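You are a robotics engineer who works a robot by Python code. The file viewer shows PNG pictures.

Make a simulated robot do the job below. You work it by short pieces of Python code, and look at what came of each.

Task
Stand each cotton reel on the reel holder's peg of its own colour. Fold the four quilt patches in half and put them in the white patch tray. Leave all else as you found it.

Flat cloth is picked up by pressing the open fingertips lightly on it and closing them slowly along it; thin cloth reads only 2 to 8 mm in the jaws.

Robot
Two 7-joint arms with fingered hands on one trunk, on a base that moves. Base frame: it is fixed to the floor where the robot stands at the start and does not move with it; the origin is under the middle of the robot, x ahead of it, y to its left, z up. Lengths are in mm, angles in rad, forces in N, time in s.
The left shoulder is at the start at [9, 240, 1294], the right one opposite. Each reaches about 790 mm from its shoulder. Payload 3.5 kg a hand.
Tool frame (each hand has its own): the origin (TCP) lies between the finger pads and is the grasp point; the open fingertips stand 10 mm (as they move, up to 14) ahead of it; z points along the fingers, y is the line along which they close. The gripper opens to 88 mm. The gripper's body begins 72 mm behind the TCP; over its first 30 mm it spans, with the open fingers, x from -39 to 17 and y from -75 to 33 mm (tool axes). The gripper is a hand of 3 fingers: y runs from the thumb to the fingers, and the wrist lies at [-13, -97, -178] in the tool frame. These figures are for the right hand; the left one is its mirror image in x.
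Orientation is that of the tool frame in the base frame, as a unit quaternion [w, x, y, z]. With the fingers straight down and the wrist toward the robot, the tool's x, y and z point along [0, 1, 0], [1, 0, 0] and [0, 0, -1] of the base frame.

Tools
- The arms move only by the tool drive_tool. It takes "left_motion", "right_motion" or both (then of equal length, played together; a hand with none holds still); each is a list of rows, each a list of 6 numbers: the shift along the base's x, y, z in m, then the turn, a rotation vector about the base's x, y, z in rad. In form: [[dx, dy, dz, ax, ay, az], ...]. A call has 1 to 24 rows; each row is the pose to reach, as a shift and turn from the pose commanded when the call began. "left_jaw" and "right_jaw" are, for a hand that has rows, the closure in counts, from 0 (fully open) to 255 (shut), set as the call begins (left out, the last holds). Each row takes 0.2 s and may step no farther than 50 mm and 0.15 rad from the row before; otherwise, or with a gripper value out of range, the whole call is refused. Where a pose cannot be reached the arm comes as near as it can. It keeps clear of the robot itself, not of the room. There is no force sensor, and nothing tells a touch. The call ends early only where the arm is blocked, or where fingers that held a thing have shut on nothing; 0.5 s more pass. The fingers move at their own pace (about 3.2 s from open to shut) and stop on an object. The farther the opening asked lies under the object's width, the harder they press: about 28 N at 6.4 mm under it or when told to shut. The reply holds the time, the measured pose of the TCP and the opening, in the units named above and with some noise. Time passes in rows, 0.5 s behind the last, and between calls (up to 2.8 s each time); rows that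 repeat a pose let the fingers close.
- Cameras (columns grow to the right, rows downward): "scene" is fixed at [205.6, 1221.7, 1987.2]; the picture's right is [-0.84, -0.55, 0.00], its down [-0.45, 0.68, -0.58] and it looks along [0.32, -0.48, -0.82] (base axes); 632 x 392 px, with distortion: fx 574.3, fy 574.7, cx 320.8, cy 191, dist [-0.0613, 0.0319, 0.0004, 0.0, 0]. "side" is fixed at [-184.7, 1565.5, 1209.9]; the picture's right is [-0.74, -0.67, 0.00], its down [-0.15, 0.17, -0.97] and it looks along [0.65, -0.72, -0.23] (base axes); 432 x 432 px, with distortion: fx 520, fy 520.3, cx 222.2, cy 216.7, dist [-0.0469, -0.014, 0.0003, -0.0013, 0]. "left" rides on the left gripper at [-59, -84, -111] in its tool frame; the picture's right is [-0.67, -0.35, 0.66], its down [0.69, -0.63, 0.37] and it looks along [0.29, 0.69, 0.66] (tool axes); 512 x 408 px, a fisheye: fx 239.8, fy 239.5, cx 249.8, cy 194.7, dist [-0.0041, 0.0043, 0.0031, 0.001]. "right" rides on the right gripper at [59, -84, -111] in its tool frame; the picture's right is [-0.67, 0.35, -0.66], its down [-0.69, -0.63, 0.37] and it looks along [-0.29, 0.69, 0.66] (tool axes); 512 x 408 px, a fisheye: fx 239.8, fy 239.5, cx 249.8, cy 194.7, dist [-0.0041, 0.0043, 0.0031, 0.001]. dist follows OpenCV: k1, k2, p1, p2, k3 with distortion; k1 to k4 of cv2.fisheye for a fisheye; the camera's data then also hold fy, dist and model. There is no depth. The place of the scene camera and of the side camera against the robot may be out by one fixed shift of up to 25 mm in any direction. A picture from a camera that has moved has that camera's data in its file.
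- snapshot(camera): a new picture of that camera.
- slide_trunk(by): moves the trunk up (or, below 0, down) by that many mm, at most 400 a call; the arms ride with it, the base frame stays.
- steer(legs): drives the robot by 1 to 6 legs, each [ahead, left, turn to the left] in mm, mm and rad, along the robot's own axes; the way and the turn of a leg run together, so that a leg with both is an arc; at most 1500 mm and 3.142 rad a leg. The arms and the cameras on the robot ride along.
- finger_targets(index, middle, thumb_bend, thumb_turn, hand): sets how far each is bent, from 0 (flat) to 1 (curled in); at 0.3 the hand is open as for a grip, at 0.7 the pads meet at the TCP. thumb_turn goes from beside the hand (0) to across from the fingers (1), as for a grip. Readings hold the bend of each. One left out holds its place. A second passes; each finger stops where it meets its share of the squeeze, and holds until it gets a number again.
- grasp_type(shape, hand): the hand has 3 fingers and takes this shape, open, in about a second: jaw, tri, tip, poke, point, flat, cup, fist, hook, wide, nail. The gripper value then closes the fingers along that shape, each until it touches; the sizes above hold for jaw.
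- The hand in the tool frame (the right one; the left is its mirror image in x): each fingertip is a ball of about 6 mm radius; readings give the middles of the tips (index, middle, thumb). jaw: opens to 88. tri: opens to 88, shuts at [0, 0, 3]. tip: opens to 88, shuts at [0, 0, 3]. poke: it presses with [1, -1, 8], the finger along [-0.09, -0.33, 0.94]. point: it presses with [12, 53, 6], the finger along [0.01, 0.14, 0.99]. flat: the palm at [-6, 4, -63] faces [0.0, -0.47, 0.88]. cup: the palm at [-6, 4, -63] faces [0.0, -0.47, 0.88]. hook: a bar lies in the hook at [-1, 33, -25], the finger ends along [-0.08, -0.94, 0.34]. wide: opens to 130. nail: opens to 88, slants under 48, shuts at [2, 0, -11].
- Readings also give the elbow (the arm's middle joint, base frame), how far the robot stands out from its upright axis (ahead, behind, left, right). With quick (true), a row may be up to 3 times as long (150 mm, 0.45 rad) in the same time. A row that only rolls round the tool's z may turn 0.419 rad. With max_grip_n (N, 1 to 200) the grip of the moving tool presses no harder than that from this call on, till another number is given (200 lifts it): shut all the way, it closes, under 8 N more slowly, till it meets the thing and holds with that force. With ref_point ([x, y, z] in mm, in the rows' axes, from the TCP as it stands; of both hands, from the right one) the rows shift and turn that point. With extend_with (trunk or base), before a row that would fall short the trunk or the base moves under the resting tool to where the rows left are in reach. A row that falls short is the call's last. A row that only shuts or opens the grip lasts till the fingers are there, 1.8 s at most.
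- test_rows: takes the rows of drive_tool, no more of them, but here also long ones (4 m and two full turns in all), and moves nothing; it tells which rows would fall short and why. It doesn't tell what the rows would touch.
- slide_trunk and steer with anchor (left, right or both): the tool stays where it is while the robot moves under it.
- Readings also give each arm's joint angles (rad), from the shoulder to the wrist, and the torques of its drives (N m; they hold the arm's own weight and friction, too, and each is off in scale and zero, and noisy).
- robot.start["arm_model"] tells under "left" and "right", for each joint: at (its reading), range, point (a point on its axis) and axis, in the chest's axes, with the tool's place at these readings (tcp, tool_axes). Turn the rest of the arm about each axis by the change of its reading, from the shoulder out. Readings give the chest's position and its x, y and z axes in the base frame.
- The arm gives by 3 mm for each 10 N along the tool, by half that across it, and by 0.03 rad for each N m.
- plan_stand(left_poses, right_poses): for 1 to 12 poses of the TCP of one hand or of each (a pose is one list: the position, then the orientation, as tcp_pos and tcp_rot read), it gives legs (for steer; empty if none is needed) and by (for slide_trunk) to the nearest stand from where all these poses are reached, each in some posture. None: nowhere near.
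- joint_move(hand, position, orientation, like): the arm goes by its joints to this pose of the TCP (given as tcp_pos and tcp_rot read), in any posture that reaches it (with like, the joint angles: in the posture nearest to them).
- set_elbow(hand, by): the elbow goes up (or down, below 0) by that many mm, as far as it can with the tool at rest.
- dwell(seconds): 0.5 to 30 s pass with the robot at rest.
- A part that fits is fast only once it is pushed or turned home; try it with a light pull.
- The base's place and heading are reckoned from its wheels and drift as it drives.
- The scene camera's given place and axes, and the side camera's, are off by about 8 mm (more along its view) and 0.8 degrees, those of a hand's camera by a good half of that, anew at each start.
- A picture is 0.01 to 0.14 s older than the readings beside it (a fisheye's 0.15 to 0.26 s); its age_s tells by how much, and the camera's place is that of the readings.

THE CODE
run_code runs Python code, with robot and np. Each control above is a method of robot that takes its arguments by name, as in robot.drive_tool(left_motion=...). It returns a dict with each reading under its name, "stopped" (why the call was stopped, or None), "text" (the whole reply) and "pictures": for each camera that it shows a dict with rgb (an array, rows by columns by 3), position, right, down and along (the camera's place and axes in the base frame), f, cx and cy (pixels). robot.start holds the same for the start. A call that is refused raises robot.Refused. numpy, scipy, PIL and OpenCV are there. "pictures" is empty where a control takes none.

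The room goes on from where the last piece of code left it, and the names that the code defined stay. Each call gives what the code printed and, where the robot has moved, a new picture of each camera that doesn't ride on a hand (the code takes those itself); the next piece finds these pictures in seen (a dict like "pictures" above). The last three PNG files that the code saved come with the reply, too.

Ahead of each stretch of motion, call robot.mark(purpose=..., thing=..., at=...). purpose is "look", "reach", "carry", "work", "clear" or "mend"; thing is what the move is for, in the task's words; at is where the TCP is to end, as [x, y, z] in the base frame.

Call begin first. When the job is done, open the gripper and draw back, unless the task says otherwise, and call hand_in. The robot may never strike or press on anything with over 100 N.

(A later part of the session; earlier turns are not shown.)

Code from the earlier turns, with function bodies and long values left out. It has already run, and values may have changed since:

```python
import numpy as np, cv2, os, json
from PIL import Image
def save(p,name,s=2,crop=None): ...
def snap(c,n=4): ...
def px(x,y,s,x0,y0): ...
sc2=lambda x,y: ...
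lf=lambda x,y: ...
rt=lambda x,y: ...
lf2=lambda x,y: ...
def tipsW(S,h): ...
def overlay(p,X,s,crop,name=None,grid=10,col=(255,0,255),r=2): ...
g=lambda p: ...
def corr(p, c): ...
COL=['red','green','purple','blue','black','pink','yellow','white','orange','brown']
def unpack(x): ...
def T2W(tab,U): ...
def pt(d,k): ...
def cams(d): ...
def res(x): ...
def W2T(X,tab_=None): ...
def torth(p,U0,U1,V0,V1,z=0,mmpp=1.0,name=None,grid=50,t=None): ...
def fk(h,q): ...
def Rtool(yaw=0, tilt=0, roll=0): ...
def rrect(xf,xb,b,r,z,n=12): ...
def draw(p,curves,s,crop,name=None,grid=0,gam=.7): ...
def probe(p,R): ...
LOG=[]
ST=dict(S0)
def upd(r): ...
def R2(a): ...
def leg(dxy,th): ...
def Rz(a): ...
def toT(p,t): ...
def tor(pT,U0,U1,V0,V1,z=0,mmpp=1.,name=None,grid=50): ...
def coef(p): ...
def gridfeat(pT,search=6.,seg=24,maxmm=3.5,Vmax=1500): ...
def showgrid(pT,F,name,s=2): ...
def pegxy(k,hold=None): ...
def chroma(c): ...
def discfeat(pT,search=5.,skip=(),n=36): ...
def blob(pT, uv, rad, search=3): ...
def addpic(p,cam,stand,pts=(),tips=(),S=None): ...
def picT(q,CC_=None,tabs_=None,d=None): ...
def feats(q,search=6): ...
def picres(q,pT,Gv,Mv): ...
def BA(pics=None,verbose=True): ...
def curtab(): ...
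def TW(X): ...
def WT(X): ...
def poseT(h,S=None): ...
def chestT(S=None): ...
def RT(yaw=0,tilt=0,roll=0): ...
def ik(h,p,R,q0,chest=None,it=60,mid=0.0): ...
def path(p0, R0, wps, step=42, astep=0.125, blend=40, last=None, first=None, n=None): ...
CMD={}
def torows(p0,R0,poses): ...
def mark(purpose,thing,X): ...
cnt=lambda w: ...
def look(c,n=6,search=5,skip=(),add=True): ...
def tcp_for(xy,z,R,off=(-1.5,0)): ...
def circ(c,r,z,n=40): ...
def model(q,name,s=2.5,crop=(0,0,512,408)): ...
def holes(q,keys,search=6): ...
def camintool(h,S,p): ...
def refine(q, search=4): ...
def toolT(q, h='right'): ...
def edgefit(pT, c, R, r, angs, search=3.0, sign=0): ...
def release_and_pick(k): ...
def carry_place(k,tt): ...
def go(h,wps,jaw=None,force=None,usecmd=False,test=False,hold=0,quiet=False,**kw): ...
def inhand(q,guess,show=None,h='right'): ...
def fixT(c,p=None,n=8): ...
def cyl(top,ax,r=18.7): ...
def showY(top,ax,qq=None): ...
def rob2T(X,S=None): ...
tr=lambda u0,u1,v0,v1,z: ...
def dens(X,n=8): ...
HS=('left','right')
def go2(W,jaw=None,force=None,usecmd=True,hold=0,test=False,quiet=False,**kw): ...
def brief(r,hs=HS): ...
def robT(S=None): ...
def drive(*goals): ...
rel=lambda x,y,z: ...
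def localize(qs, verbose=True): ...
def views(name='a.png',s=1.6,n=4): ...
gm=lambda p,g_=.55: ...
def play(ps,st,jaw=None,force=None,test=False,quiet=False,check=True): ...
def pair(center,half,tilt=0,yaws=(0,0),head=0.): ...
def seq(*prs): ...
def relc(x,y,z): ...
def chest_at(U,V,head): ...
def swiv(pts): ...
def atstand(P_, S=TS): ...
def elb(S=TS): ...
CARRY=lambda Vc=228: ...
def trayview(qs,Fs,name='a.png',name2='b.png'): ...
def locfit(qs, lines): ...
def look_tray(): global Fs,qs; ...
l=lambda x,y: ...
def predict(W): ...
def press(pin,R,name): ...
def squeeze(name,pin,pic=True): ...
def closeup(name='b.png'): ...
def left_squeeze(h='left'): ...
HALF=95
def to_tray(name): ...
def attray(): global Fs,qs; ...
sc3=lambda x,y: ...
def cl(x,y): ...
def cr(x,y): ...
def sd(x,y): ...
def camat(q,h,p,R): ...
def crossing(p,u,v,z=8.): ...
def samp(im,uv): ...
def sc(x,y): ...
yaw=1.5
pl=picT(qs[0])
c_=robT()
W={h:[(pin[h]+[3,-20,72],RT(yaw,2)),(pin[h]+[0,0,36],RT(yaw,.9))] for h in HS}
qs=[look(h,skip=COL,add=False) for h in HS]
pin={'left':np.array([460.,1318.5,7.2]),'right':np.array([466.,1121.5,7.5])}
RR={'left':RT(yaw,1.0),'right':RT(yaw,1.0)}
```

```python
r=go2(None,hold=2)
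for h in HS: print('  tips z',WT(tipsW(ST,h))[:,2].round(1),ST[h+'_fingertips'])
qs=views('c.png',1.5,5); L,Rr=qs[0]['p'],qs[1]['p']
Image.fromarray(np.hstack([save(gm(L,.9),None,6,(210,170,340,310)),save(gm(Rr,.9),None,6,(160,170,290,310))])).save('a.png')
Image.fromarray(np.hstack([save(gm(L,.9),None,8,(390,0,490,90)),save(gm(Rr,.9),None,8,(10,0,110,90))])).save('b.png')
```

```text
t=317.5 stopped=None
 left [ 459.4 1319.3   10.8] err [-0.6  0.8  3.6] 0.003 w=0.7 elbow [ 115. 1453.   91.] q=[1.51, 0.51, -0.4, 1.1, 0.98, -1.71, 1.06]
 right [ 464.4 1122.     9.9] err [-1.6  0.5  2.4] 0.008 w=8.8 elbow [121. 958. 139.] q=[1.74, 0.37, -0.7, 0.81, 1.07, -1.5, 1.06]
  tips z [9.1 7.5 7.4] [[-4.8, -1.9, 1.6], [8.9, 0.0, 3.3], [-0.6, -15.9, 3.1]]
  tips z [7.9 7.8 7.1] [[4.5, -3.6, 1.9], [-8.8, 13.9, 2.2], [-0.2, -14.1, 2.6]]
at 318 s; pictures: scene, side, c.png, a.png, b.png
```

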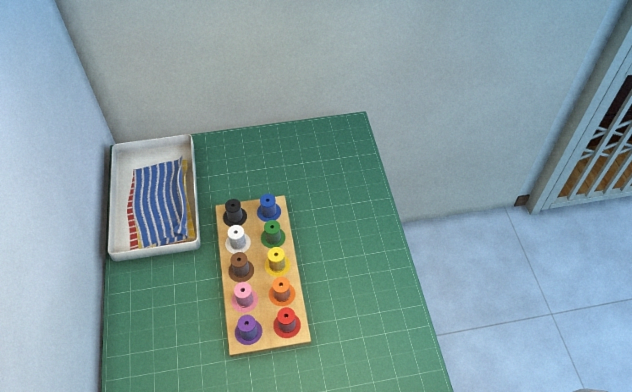

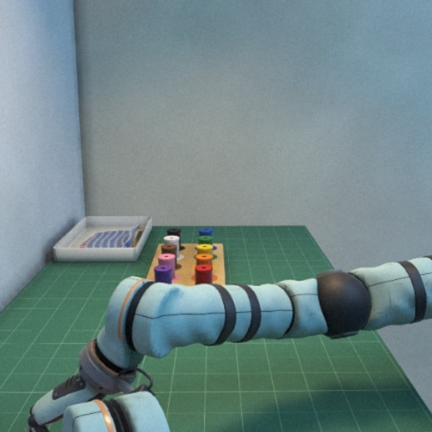

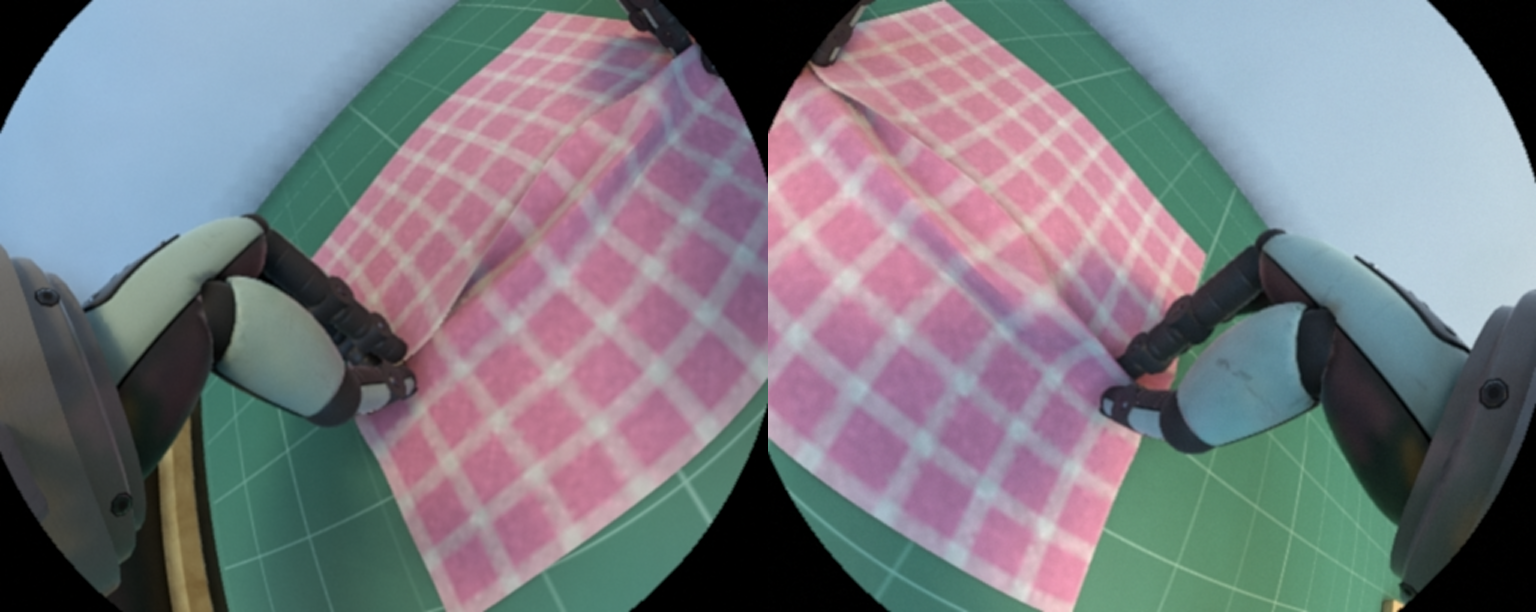

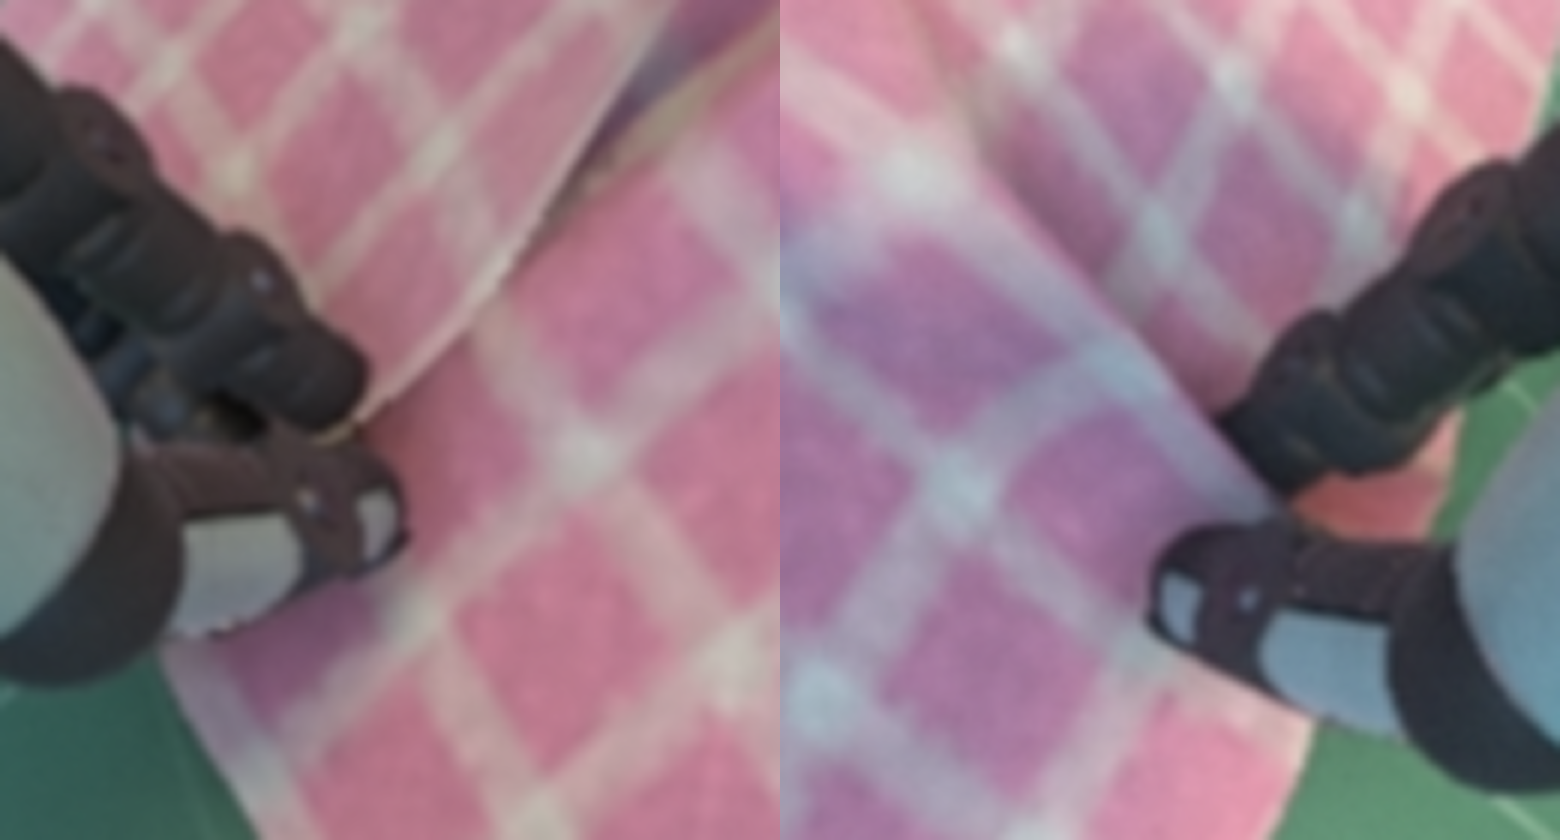

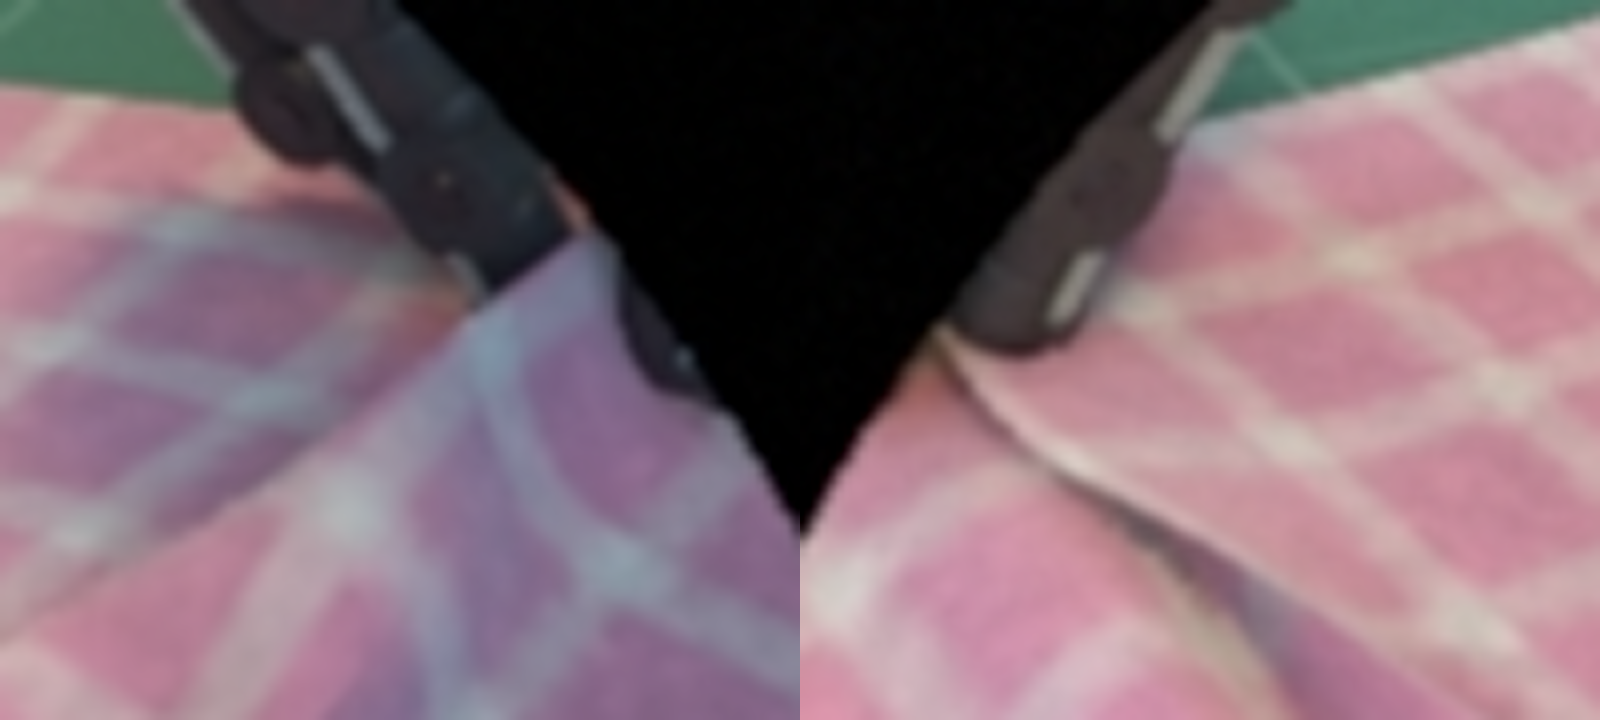

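```python
ctr=(poseT('left')[0]+poseT('right')[0])/2; hd=np.radians(yaw); print(ctr)
mark('work','pink quilt patch',[ctr[0],ctr[1]-97,50])
W={'left':[(poseT('left')[0]*[1,1,0]+[0,0,18],RR['left']),(poseT('left')[0]*[1,1,0]+[0,-1,42],RR['left'])],'right':[(poseT('right')[0]*[1,1,0]+[0,0,18],RR['right']),(poseT('right')[0]*[1,1,0]+[0,2,52],RR['right'])]}
go2(W,step=10,first=2,last=6,blend=6)
for h in HS: print(ST[h+'_fingertips'])
qs=views('a.png',1.5,4)
Image.fromarray(np.hstack([tor(picT(q),330,620,1050,1410,1,.45) for q in qs]).astype(np.uint8)).save('c.png')
```

```text
[ 461.9 1220.6   10.3]
t=319.4 stopped=None
 left [ 458.7 1318.4   42.4] err [-0.7  0.1  0.4] 0.003 w=0.0 elbow [ 121. 1453.  110.] q=[1.57, 0.53, -0.4, 1.1, 1.05, -1.79, 1.09]
 right [ 464.1 1124.1   52.6] err [-0.3  0.1  0.6] 0.005 w=8.8 elbow [124. 961. 161.] q=[1.8, 0.38, -0.66, 0.81, 1.11, -1.6, 1.08]
[[-5.3, -4.1, 1.2], [8.2, -2.9, 2.9], [0.0, -10.6, 1.7]]
[[3.4, -2.1, 2.0], [-8.8, 13.9, 2.2], [0.5, -13.6, 1.3]]
at 320 s; pictures: scene, side, a.png, c.png
```

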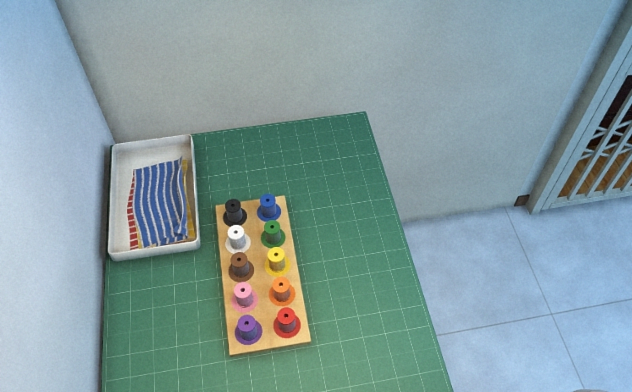

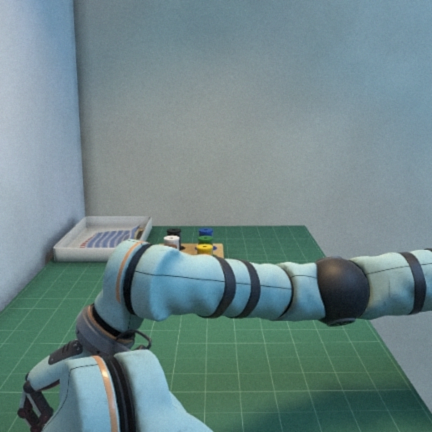

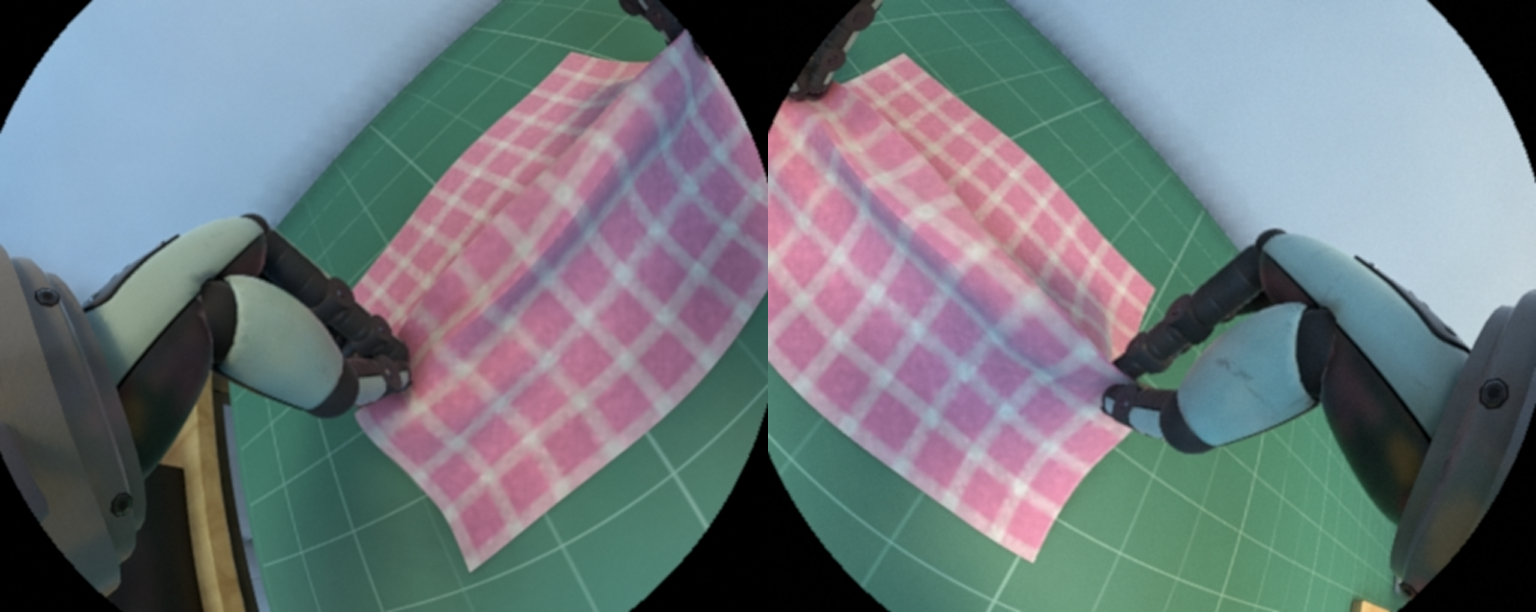

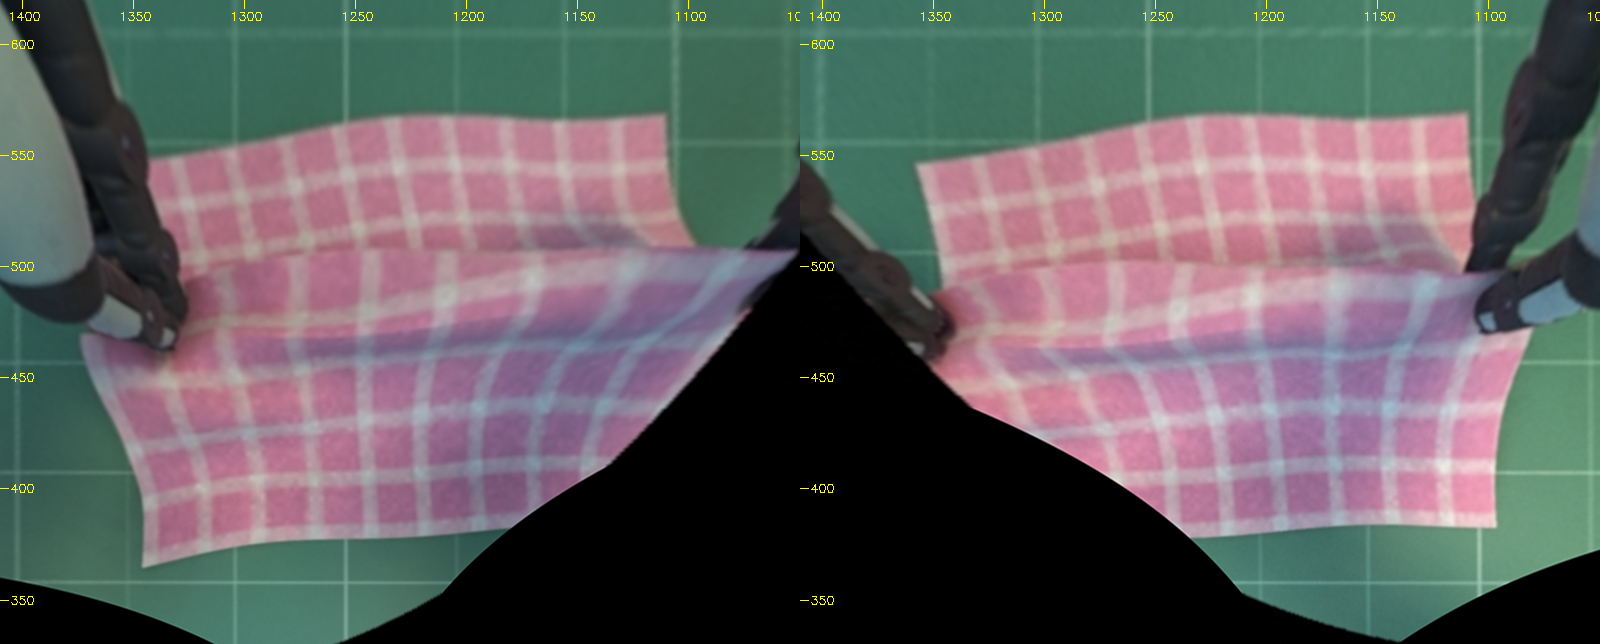

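```python
L=snap('left',8); Rr=snap('right',8)
Image.fromarray(np.hstack([save(gm(L,.7),None,9,(220,195,320,305)),save(gm(Rr,.7),None,11,(10,10,100,100))])).save('a.png')
print([ (h,ST[h+'_fingertips'],ST.get(h+'_finger bends')) for h in HS]); print(LOG[-1]['text'])
```

```text
[('left', [[-5.3, -4.1, 1.2], [8.2, -2.9, 2.9], [0.0, -10.6, 1.7]], None), ('right', [[3.4, -2.1, 2.0], [-8.8, 13.9, 2.2], [0.5, -13.6, 1.3]], None)]
time: 319.4
left_tcp_pos: [241.7, 1423.7, 822.6]
left_tcp_rot: [0.003, 0.429, 0.903, 0.007]
left_gripper_width: 0.0
left_shape: jaw
left_bend: [0.72, 0.72, 0.65, 1.0]
left_fingertips: [[-5.3, -4.1, 1.2], [8.2, -2.9, 2.9], [0.0, -10.6, 1.7]]
left_joint angles: [1.569, 0.527, -0.401, 1.105, 1.047, -1.787, 1.091]
left_joint torques: [16.4, 5.72, 3.53, 3.39, -0.19, 0.2, 0.03]
left_elbow: [-108.0, 1325.0, 890.0]
right_tcp_pos: [364.4, 1272.9, 832.8]
right_tcp_rot: [0.002, 0.43, 0.903, 0.006]
right_gripper_width: 8.8
right_shape: jaw
right_bend: [0.72, 0.63, 0.63, 1.0]
right_fingertips: [[3.4, -2.1, 2.0], [-8.8, 13.9, 2.2], [0.5, -13.6, 1.3]]
right_joint angles: [1.805, 0.375, -0.665, 0.808, 1.114, -1.595, 1.08]
right_joint torques: [17.15, 3.86, 3.63, 2.73, -0.25, 0.16, -0.03]
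right_elbow: [194.0, 936.0, 941.0]
left joints allow a turn about the tool's z of: [1.047, -0.873]
right joints allow a turn about the tool's z of: [0.524, -0.698]
trunk travel left (down, up): [-67.0, 388.0]
robot x, y, heading: [-293.2, 837.5, 0.632]
stands out: [840.0, 260.0, 360.0, 300.0]
chest position: [-219.6, 893.4, 968.2]
chest axes: [[0.741, 0.5474, -0.3889], [-0.5943, 0.8042, -0.0003], [0.3126, 0.2314, 0.9213]]
at 320 s; pictures: a.png
```

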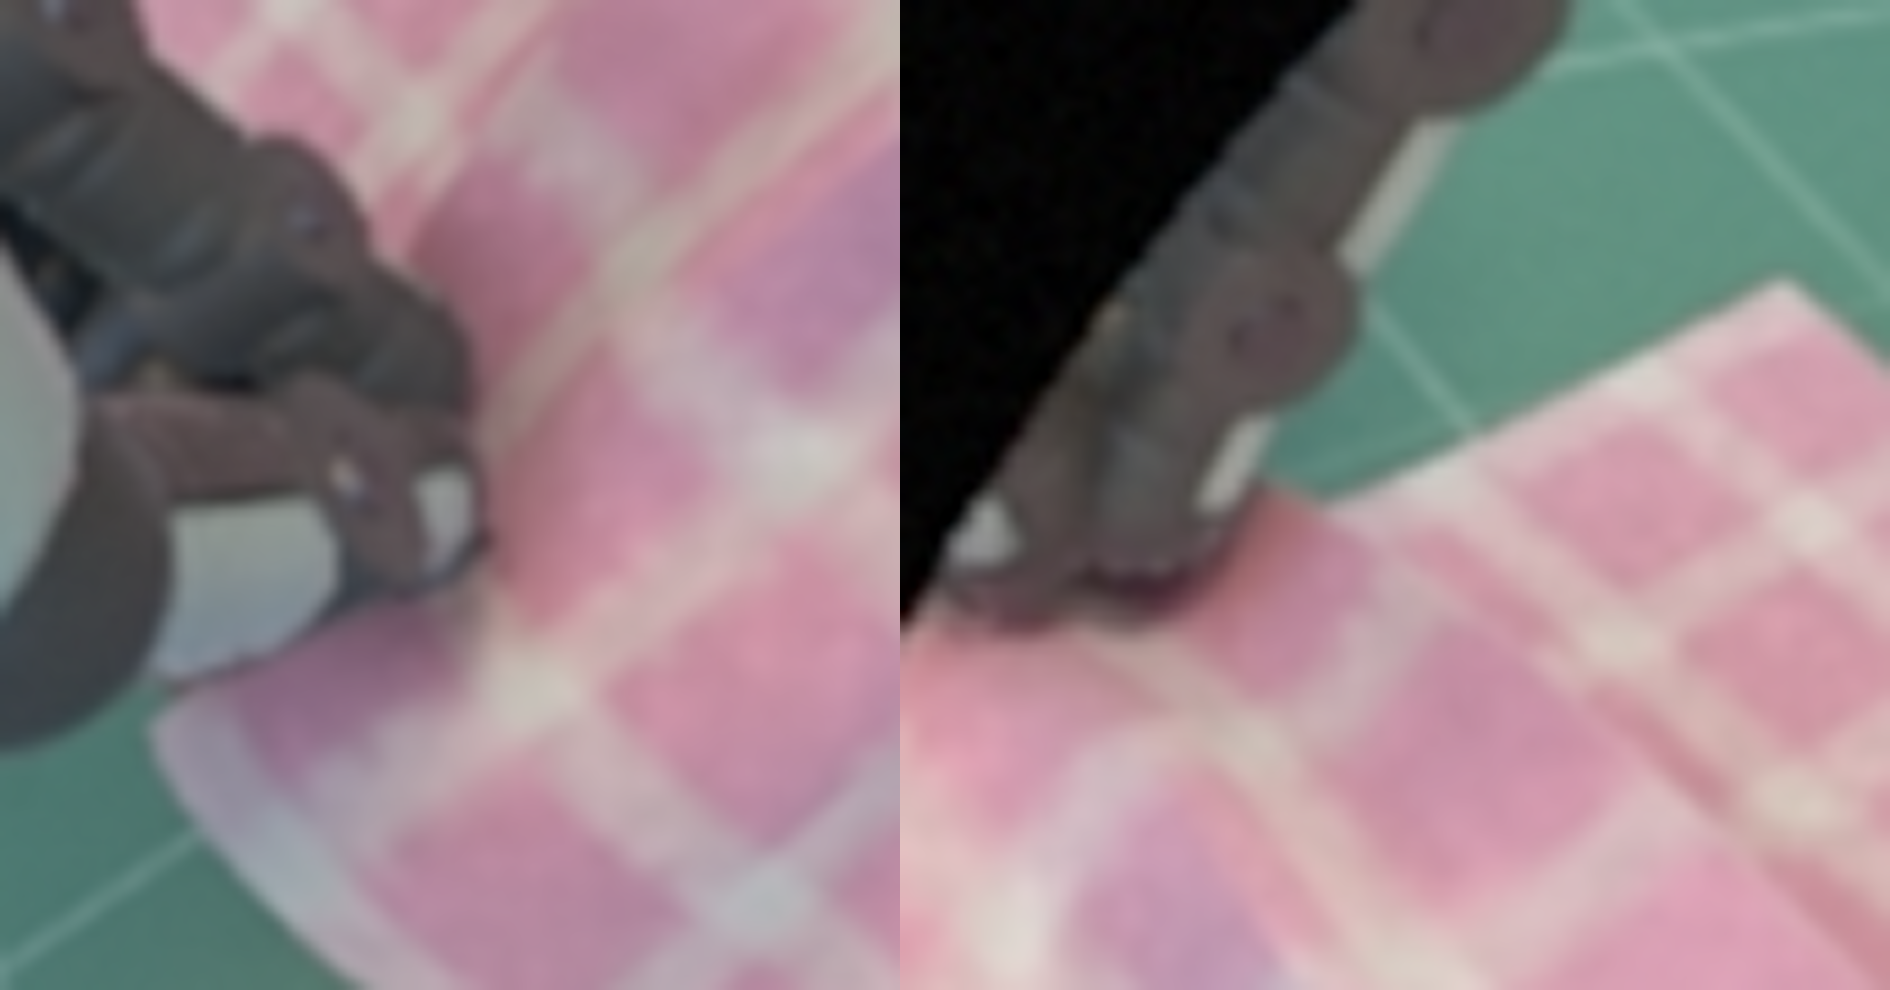

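```python
ctr=(poseT('left')[0]+poseT('right')[0])/2
mark('work','pink quilt patch',[ctr[0],ctr[1]-95,160])
W=seq(pair((ctr[0],ctr[1],90),HALF+.5,2,(0,0),hd),pair((ctr[0]+4,ctr[1]-3,165),HALF,10,(-2,0),hd))
go2(W,step=20,first=6,last=10,blend=20)
for h in HS: print(ST[h+'_fingertips'])
qs=views('a.png',1.5,4)
Fs={c:fixT(c,n=4) for c in ['side']}
```

```text
t=321.7 stopped=None
 left [ 461.9 1313.5  165.8] err [-1.1  0.3  0.8] 0.010 w=0.0 elbow [ 130. 1449.  163.] q=[1.73, 0.56, -0.35, 1.14, 1.08, -1.88, 1.09]
 right [ 467.1 1123.4  165.7] err [-0.8  0.1  0.7] 0.006 w=8.8 elbow [125. 953. 209.] q=[1.94, 0.44, -0.66, 0.89, 1.14, -1.67, 1.13]
[[-5.3, -4.1, 1.2], [8.2, -2.9, 2.9], [0.0, -10.6, 1.7]]
[[3.4, -2.1, 2.0], [-8.8, 13.9, 2.2], [0.5, -13.6, 1.3]]
at 323 s; pictures: scene, side, a.png
```

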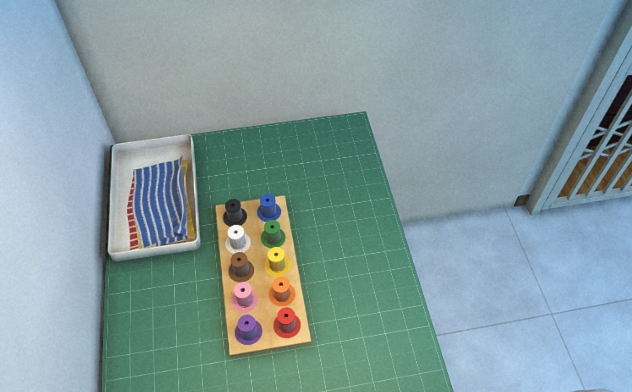

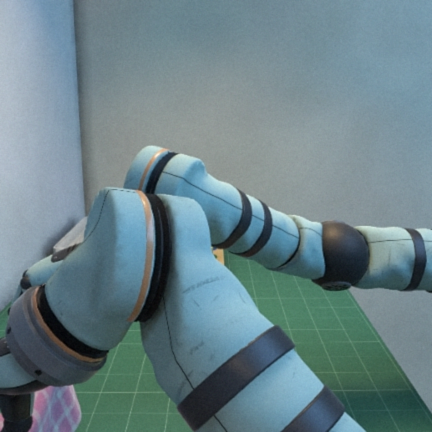

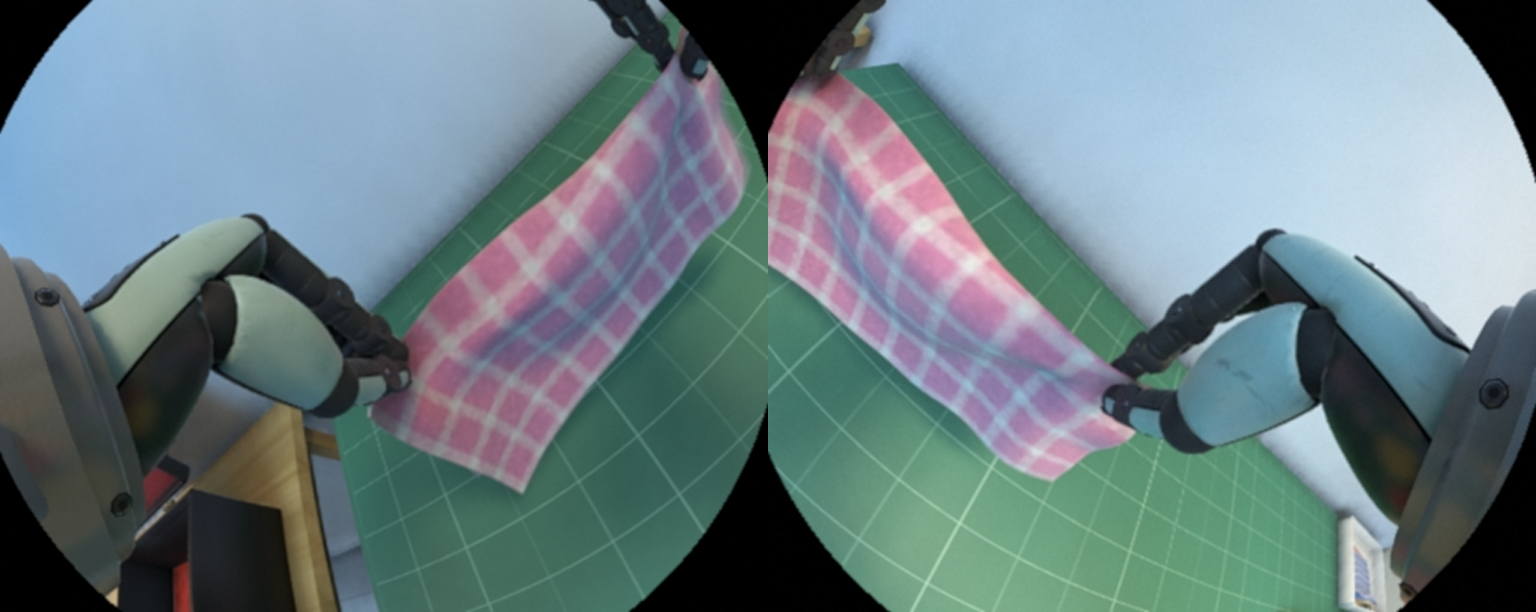

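```python
mark('carry','pink quilt patch',[632,133,226])
W=seq(atstand(pair((632,228,230),HALF,40,(-15,0))))
go2(W,step=26,first=8,last=8); e=elb(); print(e,ST['stands out'])
for h in HS: print(ST[h+'_fingertips'])
qs=views('a.png',1.5,3)
Fs={c:fixT(c,n=4) for c in ['side']}
save(gm(Fs['side'],.7),'c.png',4,(0,150,260,432));
```

```text
t=326.2 stopped=None
 left [ 539.4 1179.6  229.5] err [-0.3 -0.1 -0.5] 0.005 w=0.0 elbow [ 133. 1380.  192.] q=[1.89, 0.38, -0.52, 0.82, 0.6, -0.96, 0.8]
 right [544.9 990.2 229.8] err [-0.4  0.5 -0.2] 0.004 w=8.8 elbow [114. 861. 189.] q=[1.79, 0.72, -0.63, 1.01, 0.75, -1.0, 0.88]
{'left': array([231., 535., 192.]), 'right': array([197.,  17., 189.])} [900.0, 260.0, 300.0, 390.0]
[[-5.3, -4.1, 1.2], [8.2, -2.9, 2.9], [0.0, -10.6, 1.7]]
[[3.4, -2.1, 2.0], [-8.8, 13.9, 2.2], [0.5, -13.6, 1.3]]
at 326 s; pictures: scene, side, a.png, c.png
```

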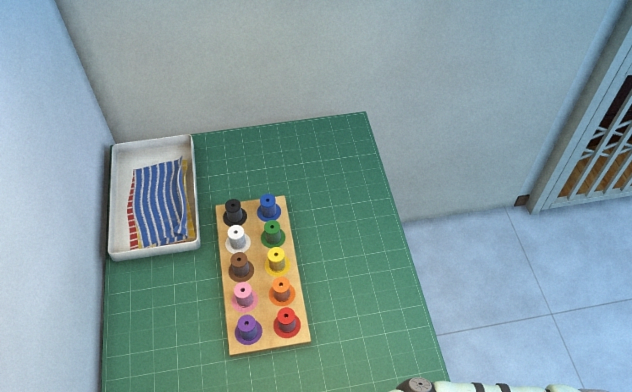

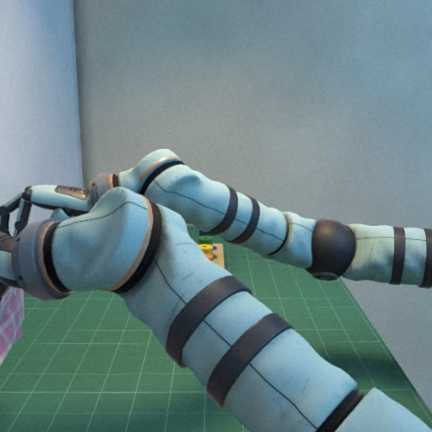

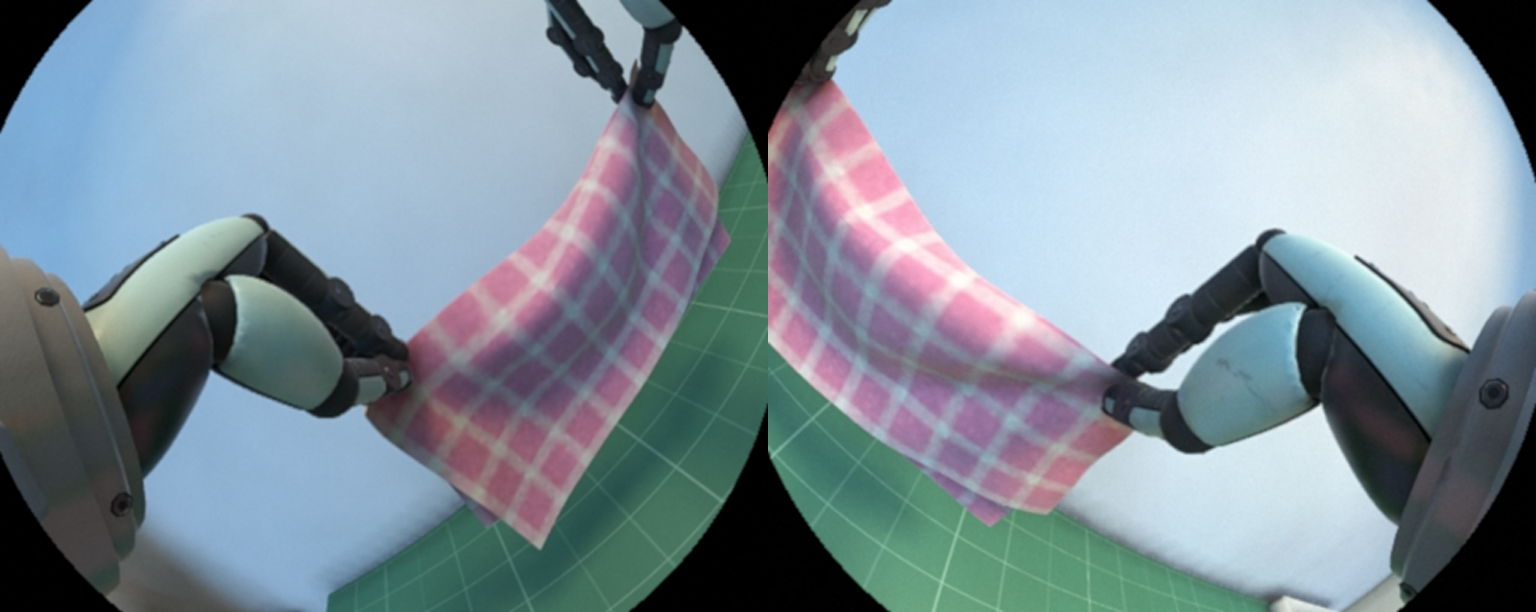

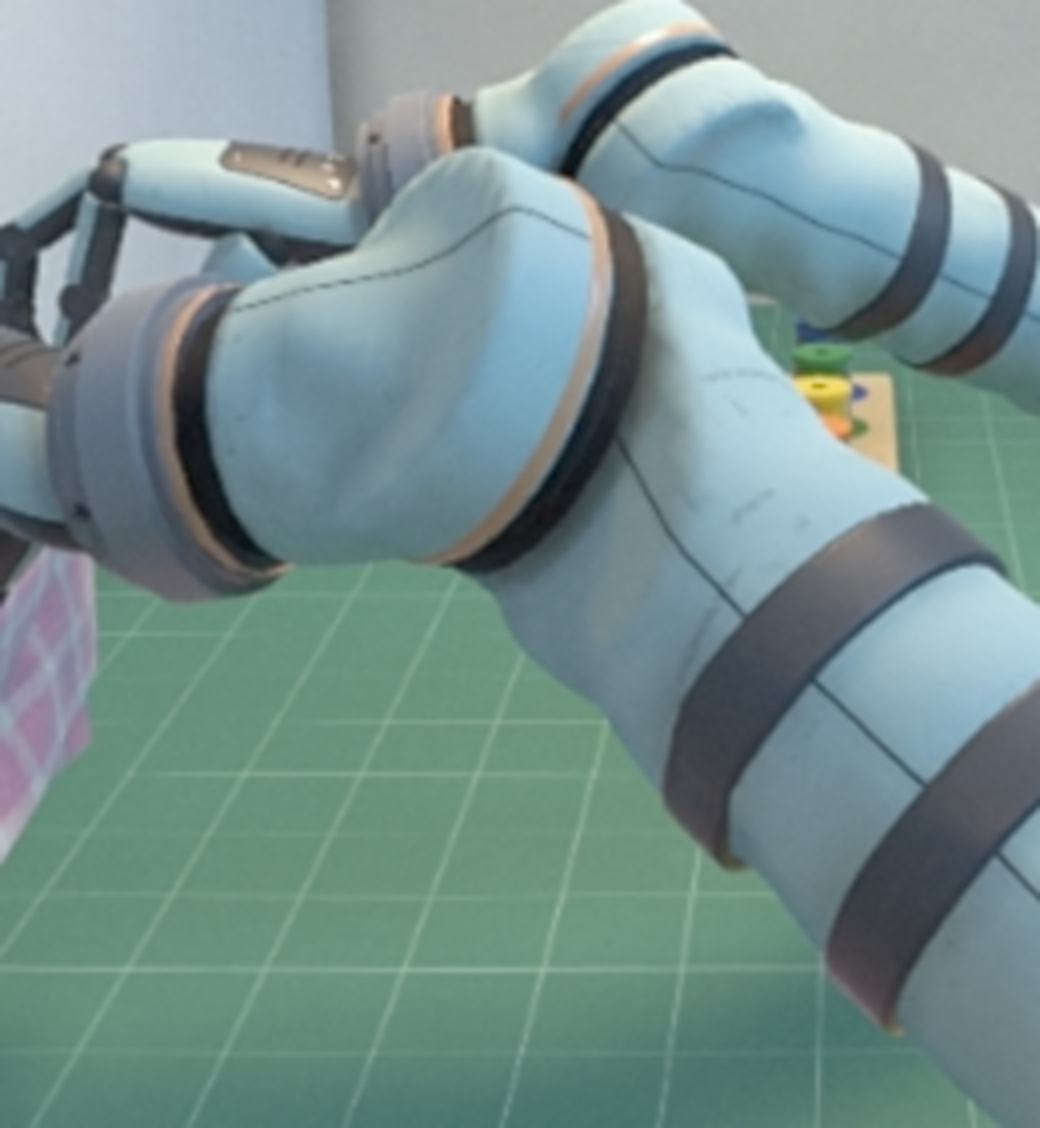

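```python
mark('carry','pink quilt patch',[632,133,230])
drive((-231,362,-2.4))
attray()
```

```text
robot at [-235.2  362.7] -3.91
t=331.1 stopped=None
 left [622.8 323.1 229.6] w=0.0 elbow [226. 543. 192.] q=[1.89, 0.39, -0.52, 0.83, 0.6, -0.96, 0.8]
 right [620.1 133.3 230. ] w=8.8 elbow [184.  24. 189.] q=[1.79, 0.72, -0.63, 1.01, 0.75, -1.0, 0.88]
at 332 s; pictures: scene, side, a.png, b.png
```

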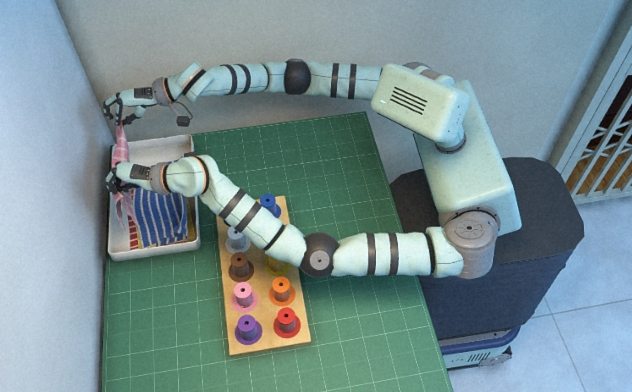

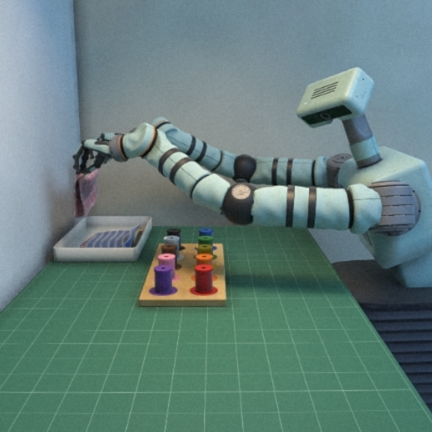

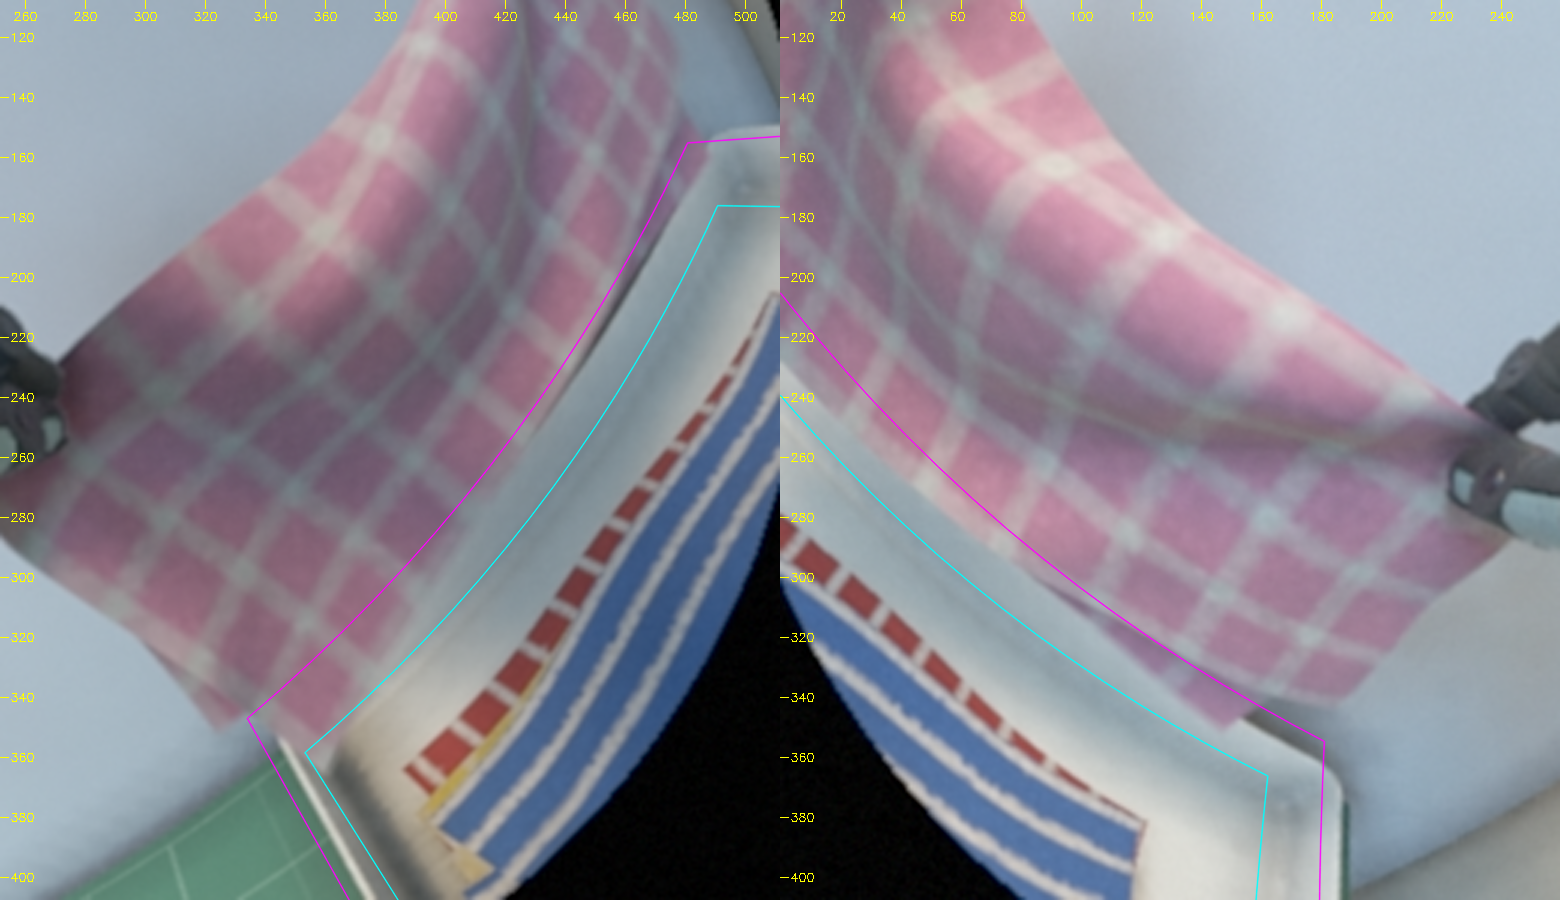

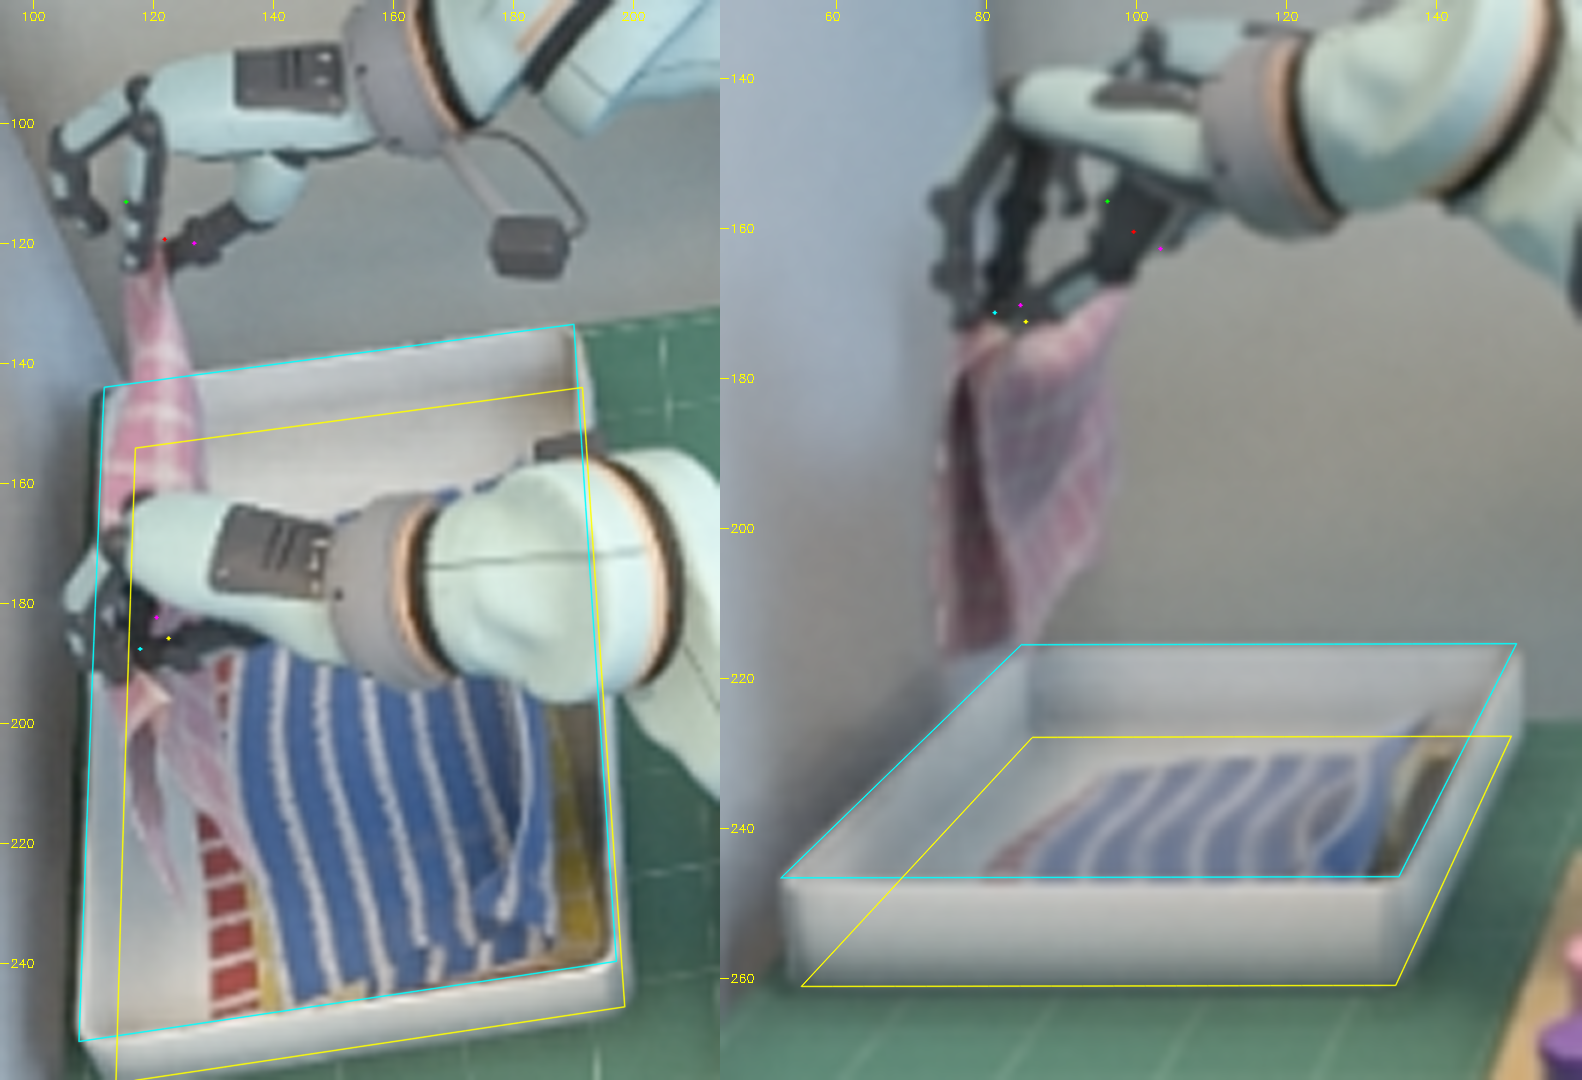

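```python
locfit(qs,[(0,(343.8,353.5),1,371,42),(0,(372.2,406.5),1,371,42),(0,(385.8,364.2),0,655,7),(0,(385.8,364.2),1,346,7),(0,(508.8,204.2),0,649,7),(1,(121.8,381.2),0,649,7),(1,(121.8,381.2),1,102.5,7),(1,(186.8,377.5),1,37,42),(1,(186.2,404.2),1,37,42)])
trayview(qs,Fs)
for h in HS: print(h,poseT(h)[0].round(1),WT(ST[h+'_elbow']).round(0))
pl,pr=[picT(q) for q in qs]
def sc(x,y): return (95+x/6-.5,80+y/6-.5)
def sd(x,y): return (45+(x-720)/7.5-.5,130+y/7.5-.5)
def lp(x,y): return (252+x/3-.5,108+y/3-.5)
def rp(x,y): return ((x-780)/3-.5,108+y/3-.5)
print('far-left',tri([(pl,lp(218,733)),(Fs['scene'],sc(185,912)),(Fs['side'],sd(940,662))]))
print('near-left',tri([(pl,lp(328,770)),(Fs['scene'],sc(258,885))]))
print('far-right',tri([(pl,lp(712,150)),(pr,rp(1225,733))]))
print('near-right',tri([(pl,lp(680,72)),(pr,rp(1348,697))]))
Image.fromarray(np.hstack([save(gm(q['p'],.8),None,2,(212,0,512,408) if i==0 else (0,0,300,408)) for i,q in enumerate(qs)])).save('a.png')
```

```text
moved [ 6.7 -1.4 10.3] res [ 1.6  3.2  0.4  0.8 -0.8  0.3 -1.3 -2.3 -1.9] robot [-228.5  361.2   -3.3]
left [630.  330.5 229.6] [231. 546. 192.]
right [629.2 140.7 230. ] [194.  27. 189.]
far-left (array([638.8, 366.9, 113.1]), [[-1.8, -1.7], [-0.2, -0.0], [0.8, 0.7]])
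near-left (array([614.6, 349.1,  95.5]), [[-0.4, -1.9], [0.7, 0.4]])
far-right (array([634. , 122.6, 102. ]), [[-0.5, -0.2], [-0.2, 0.7]])
near-right (array([657.4,  91.2, 115.8]), [[-2.5, -1.3], [-1.5, 3.1]])
at 332 s; pictures: b.png, a.png
```

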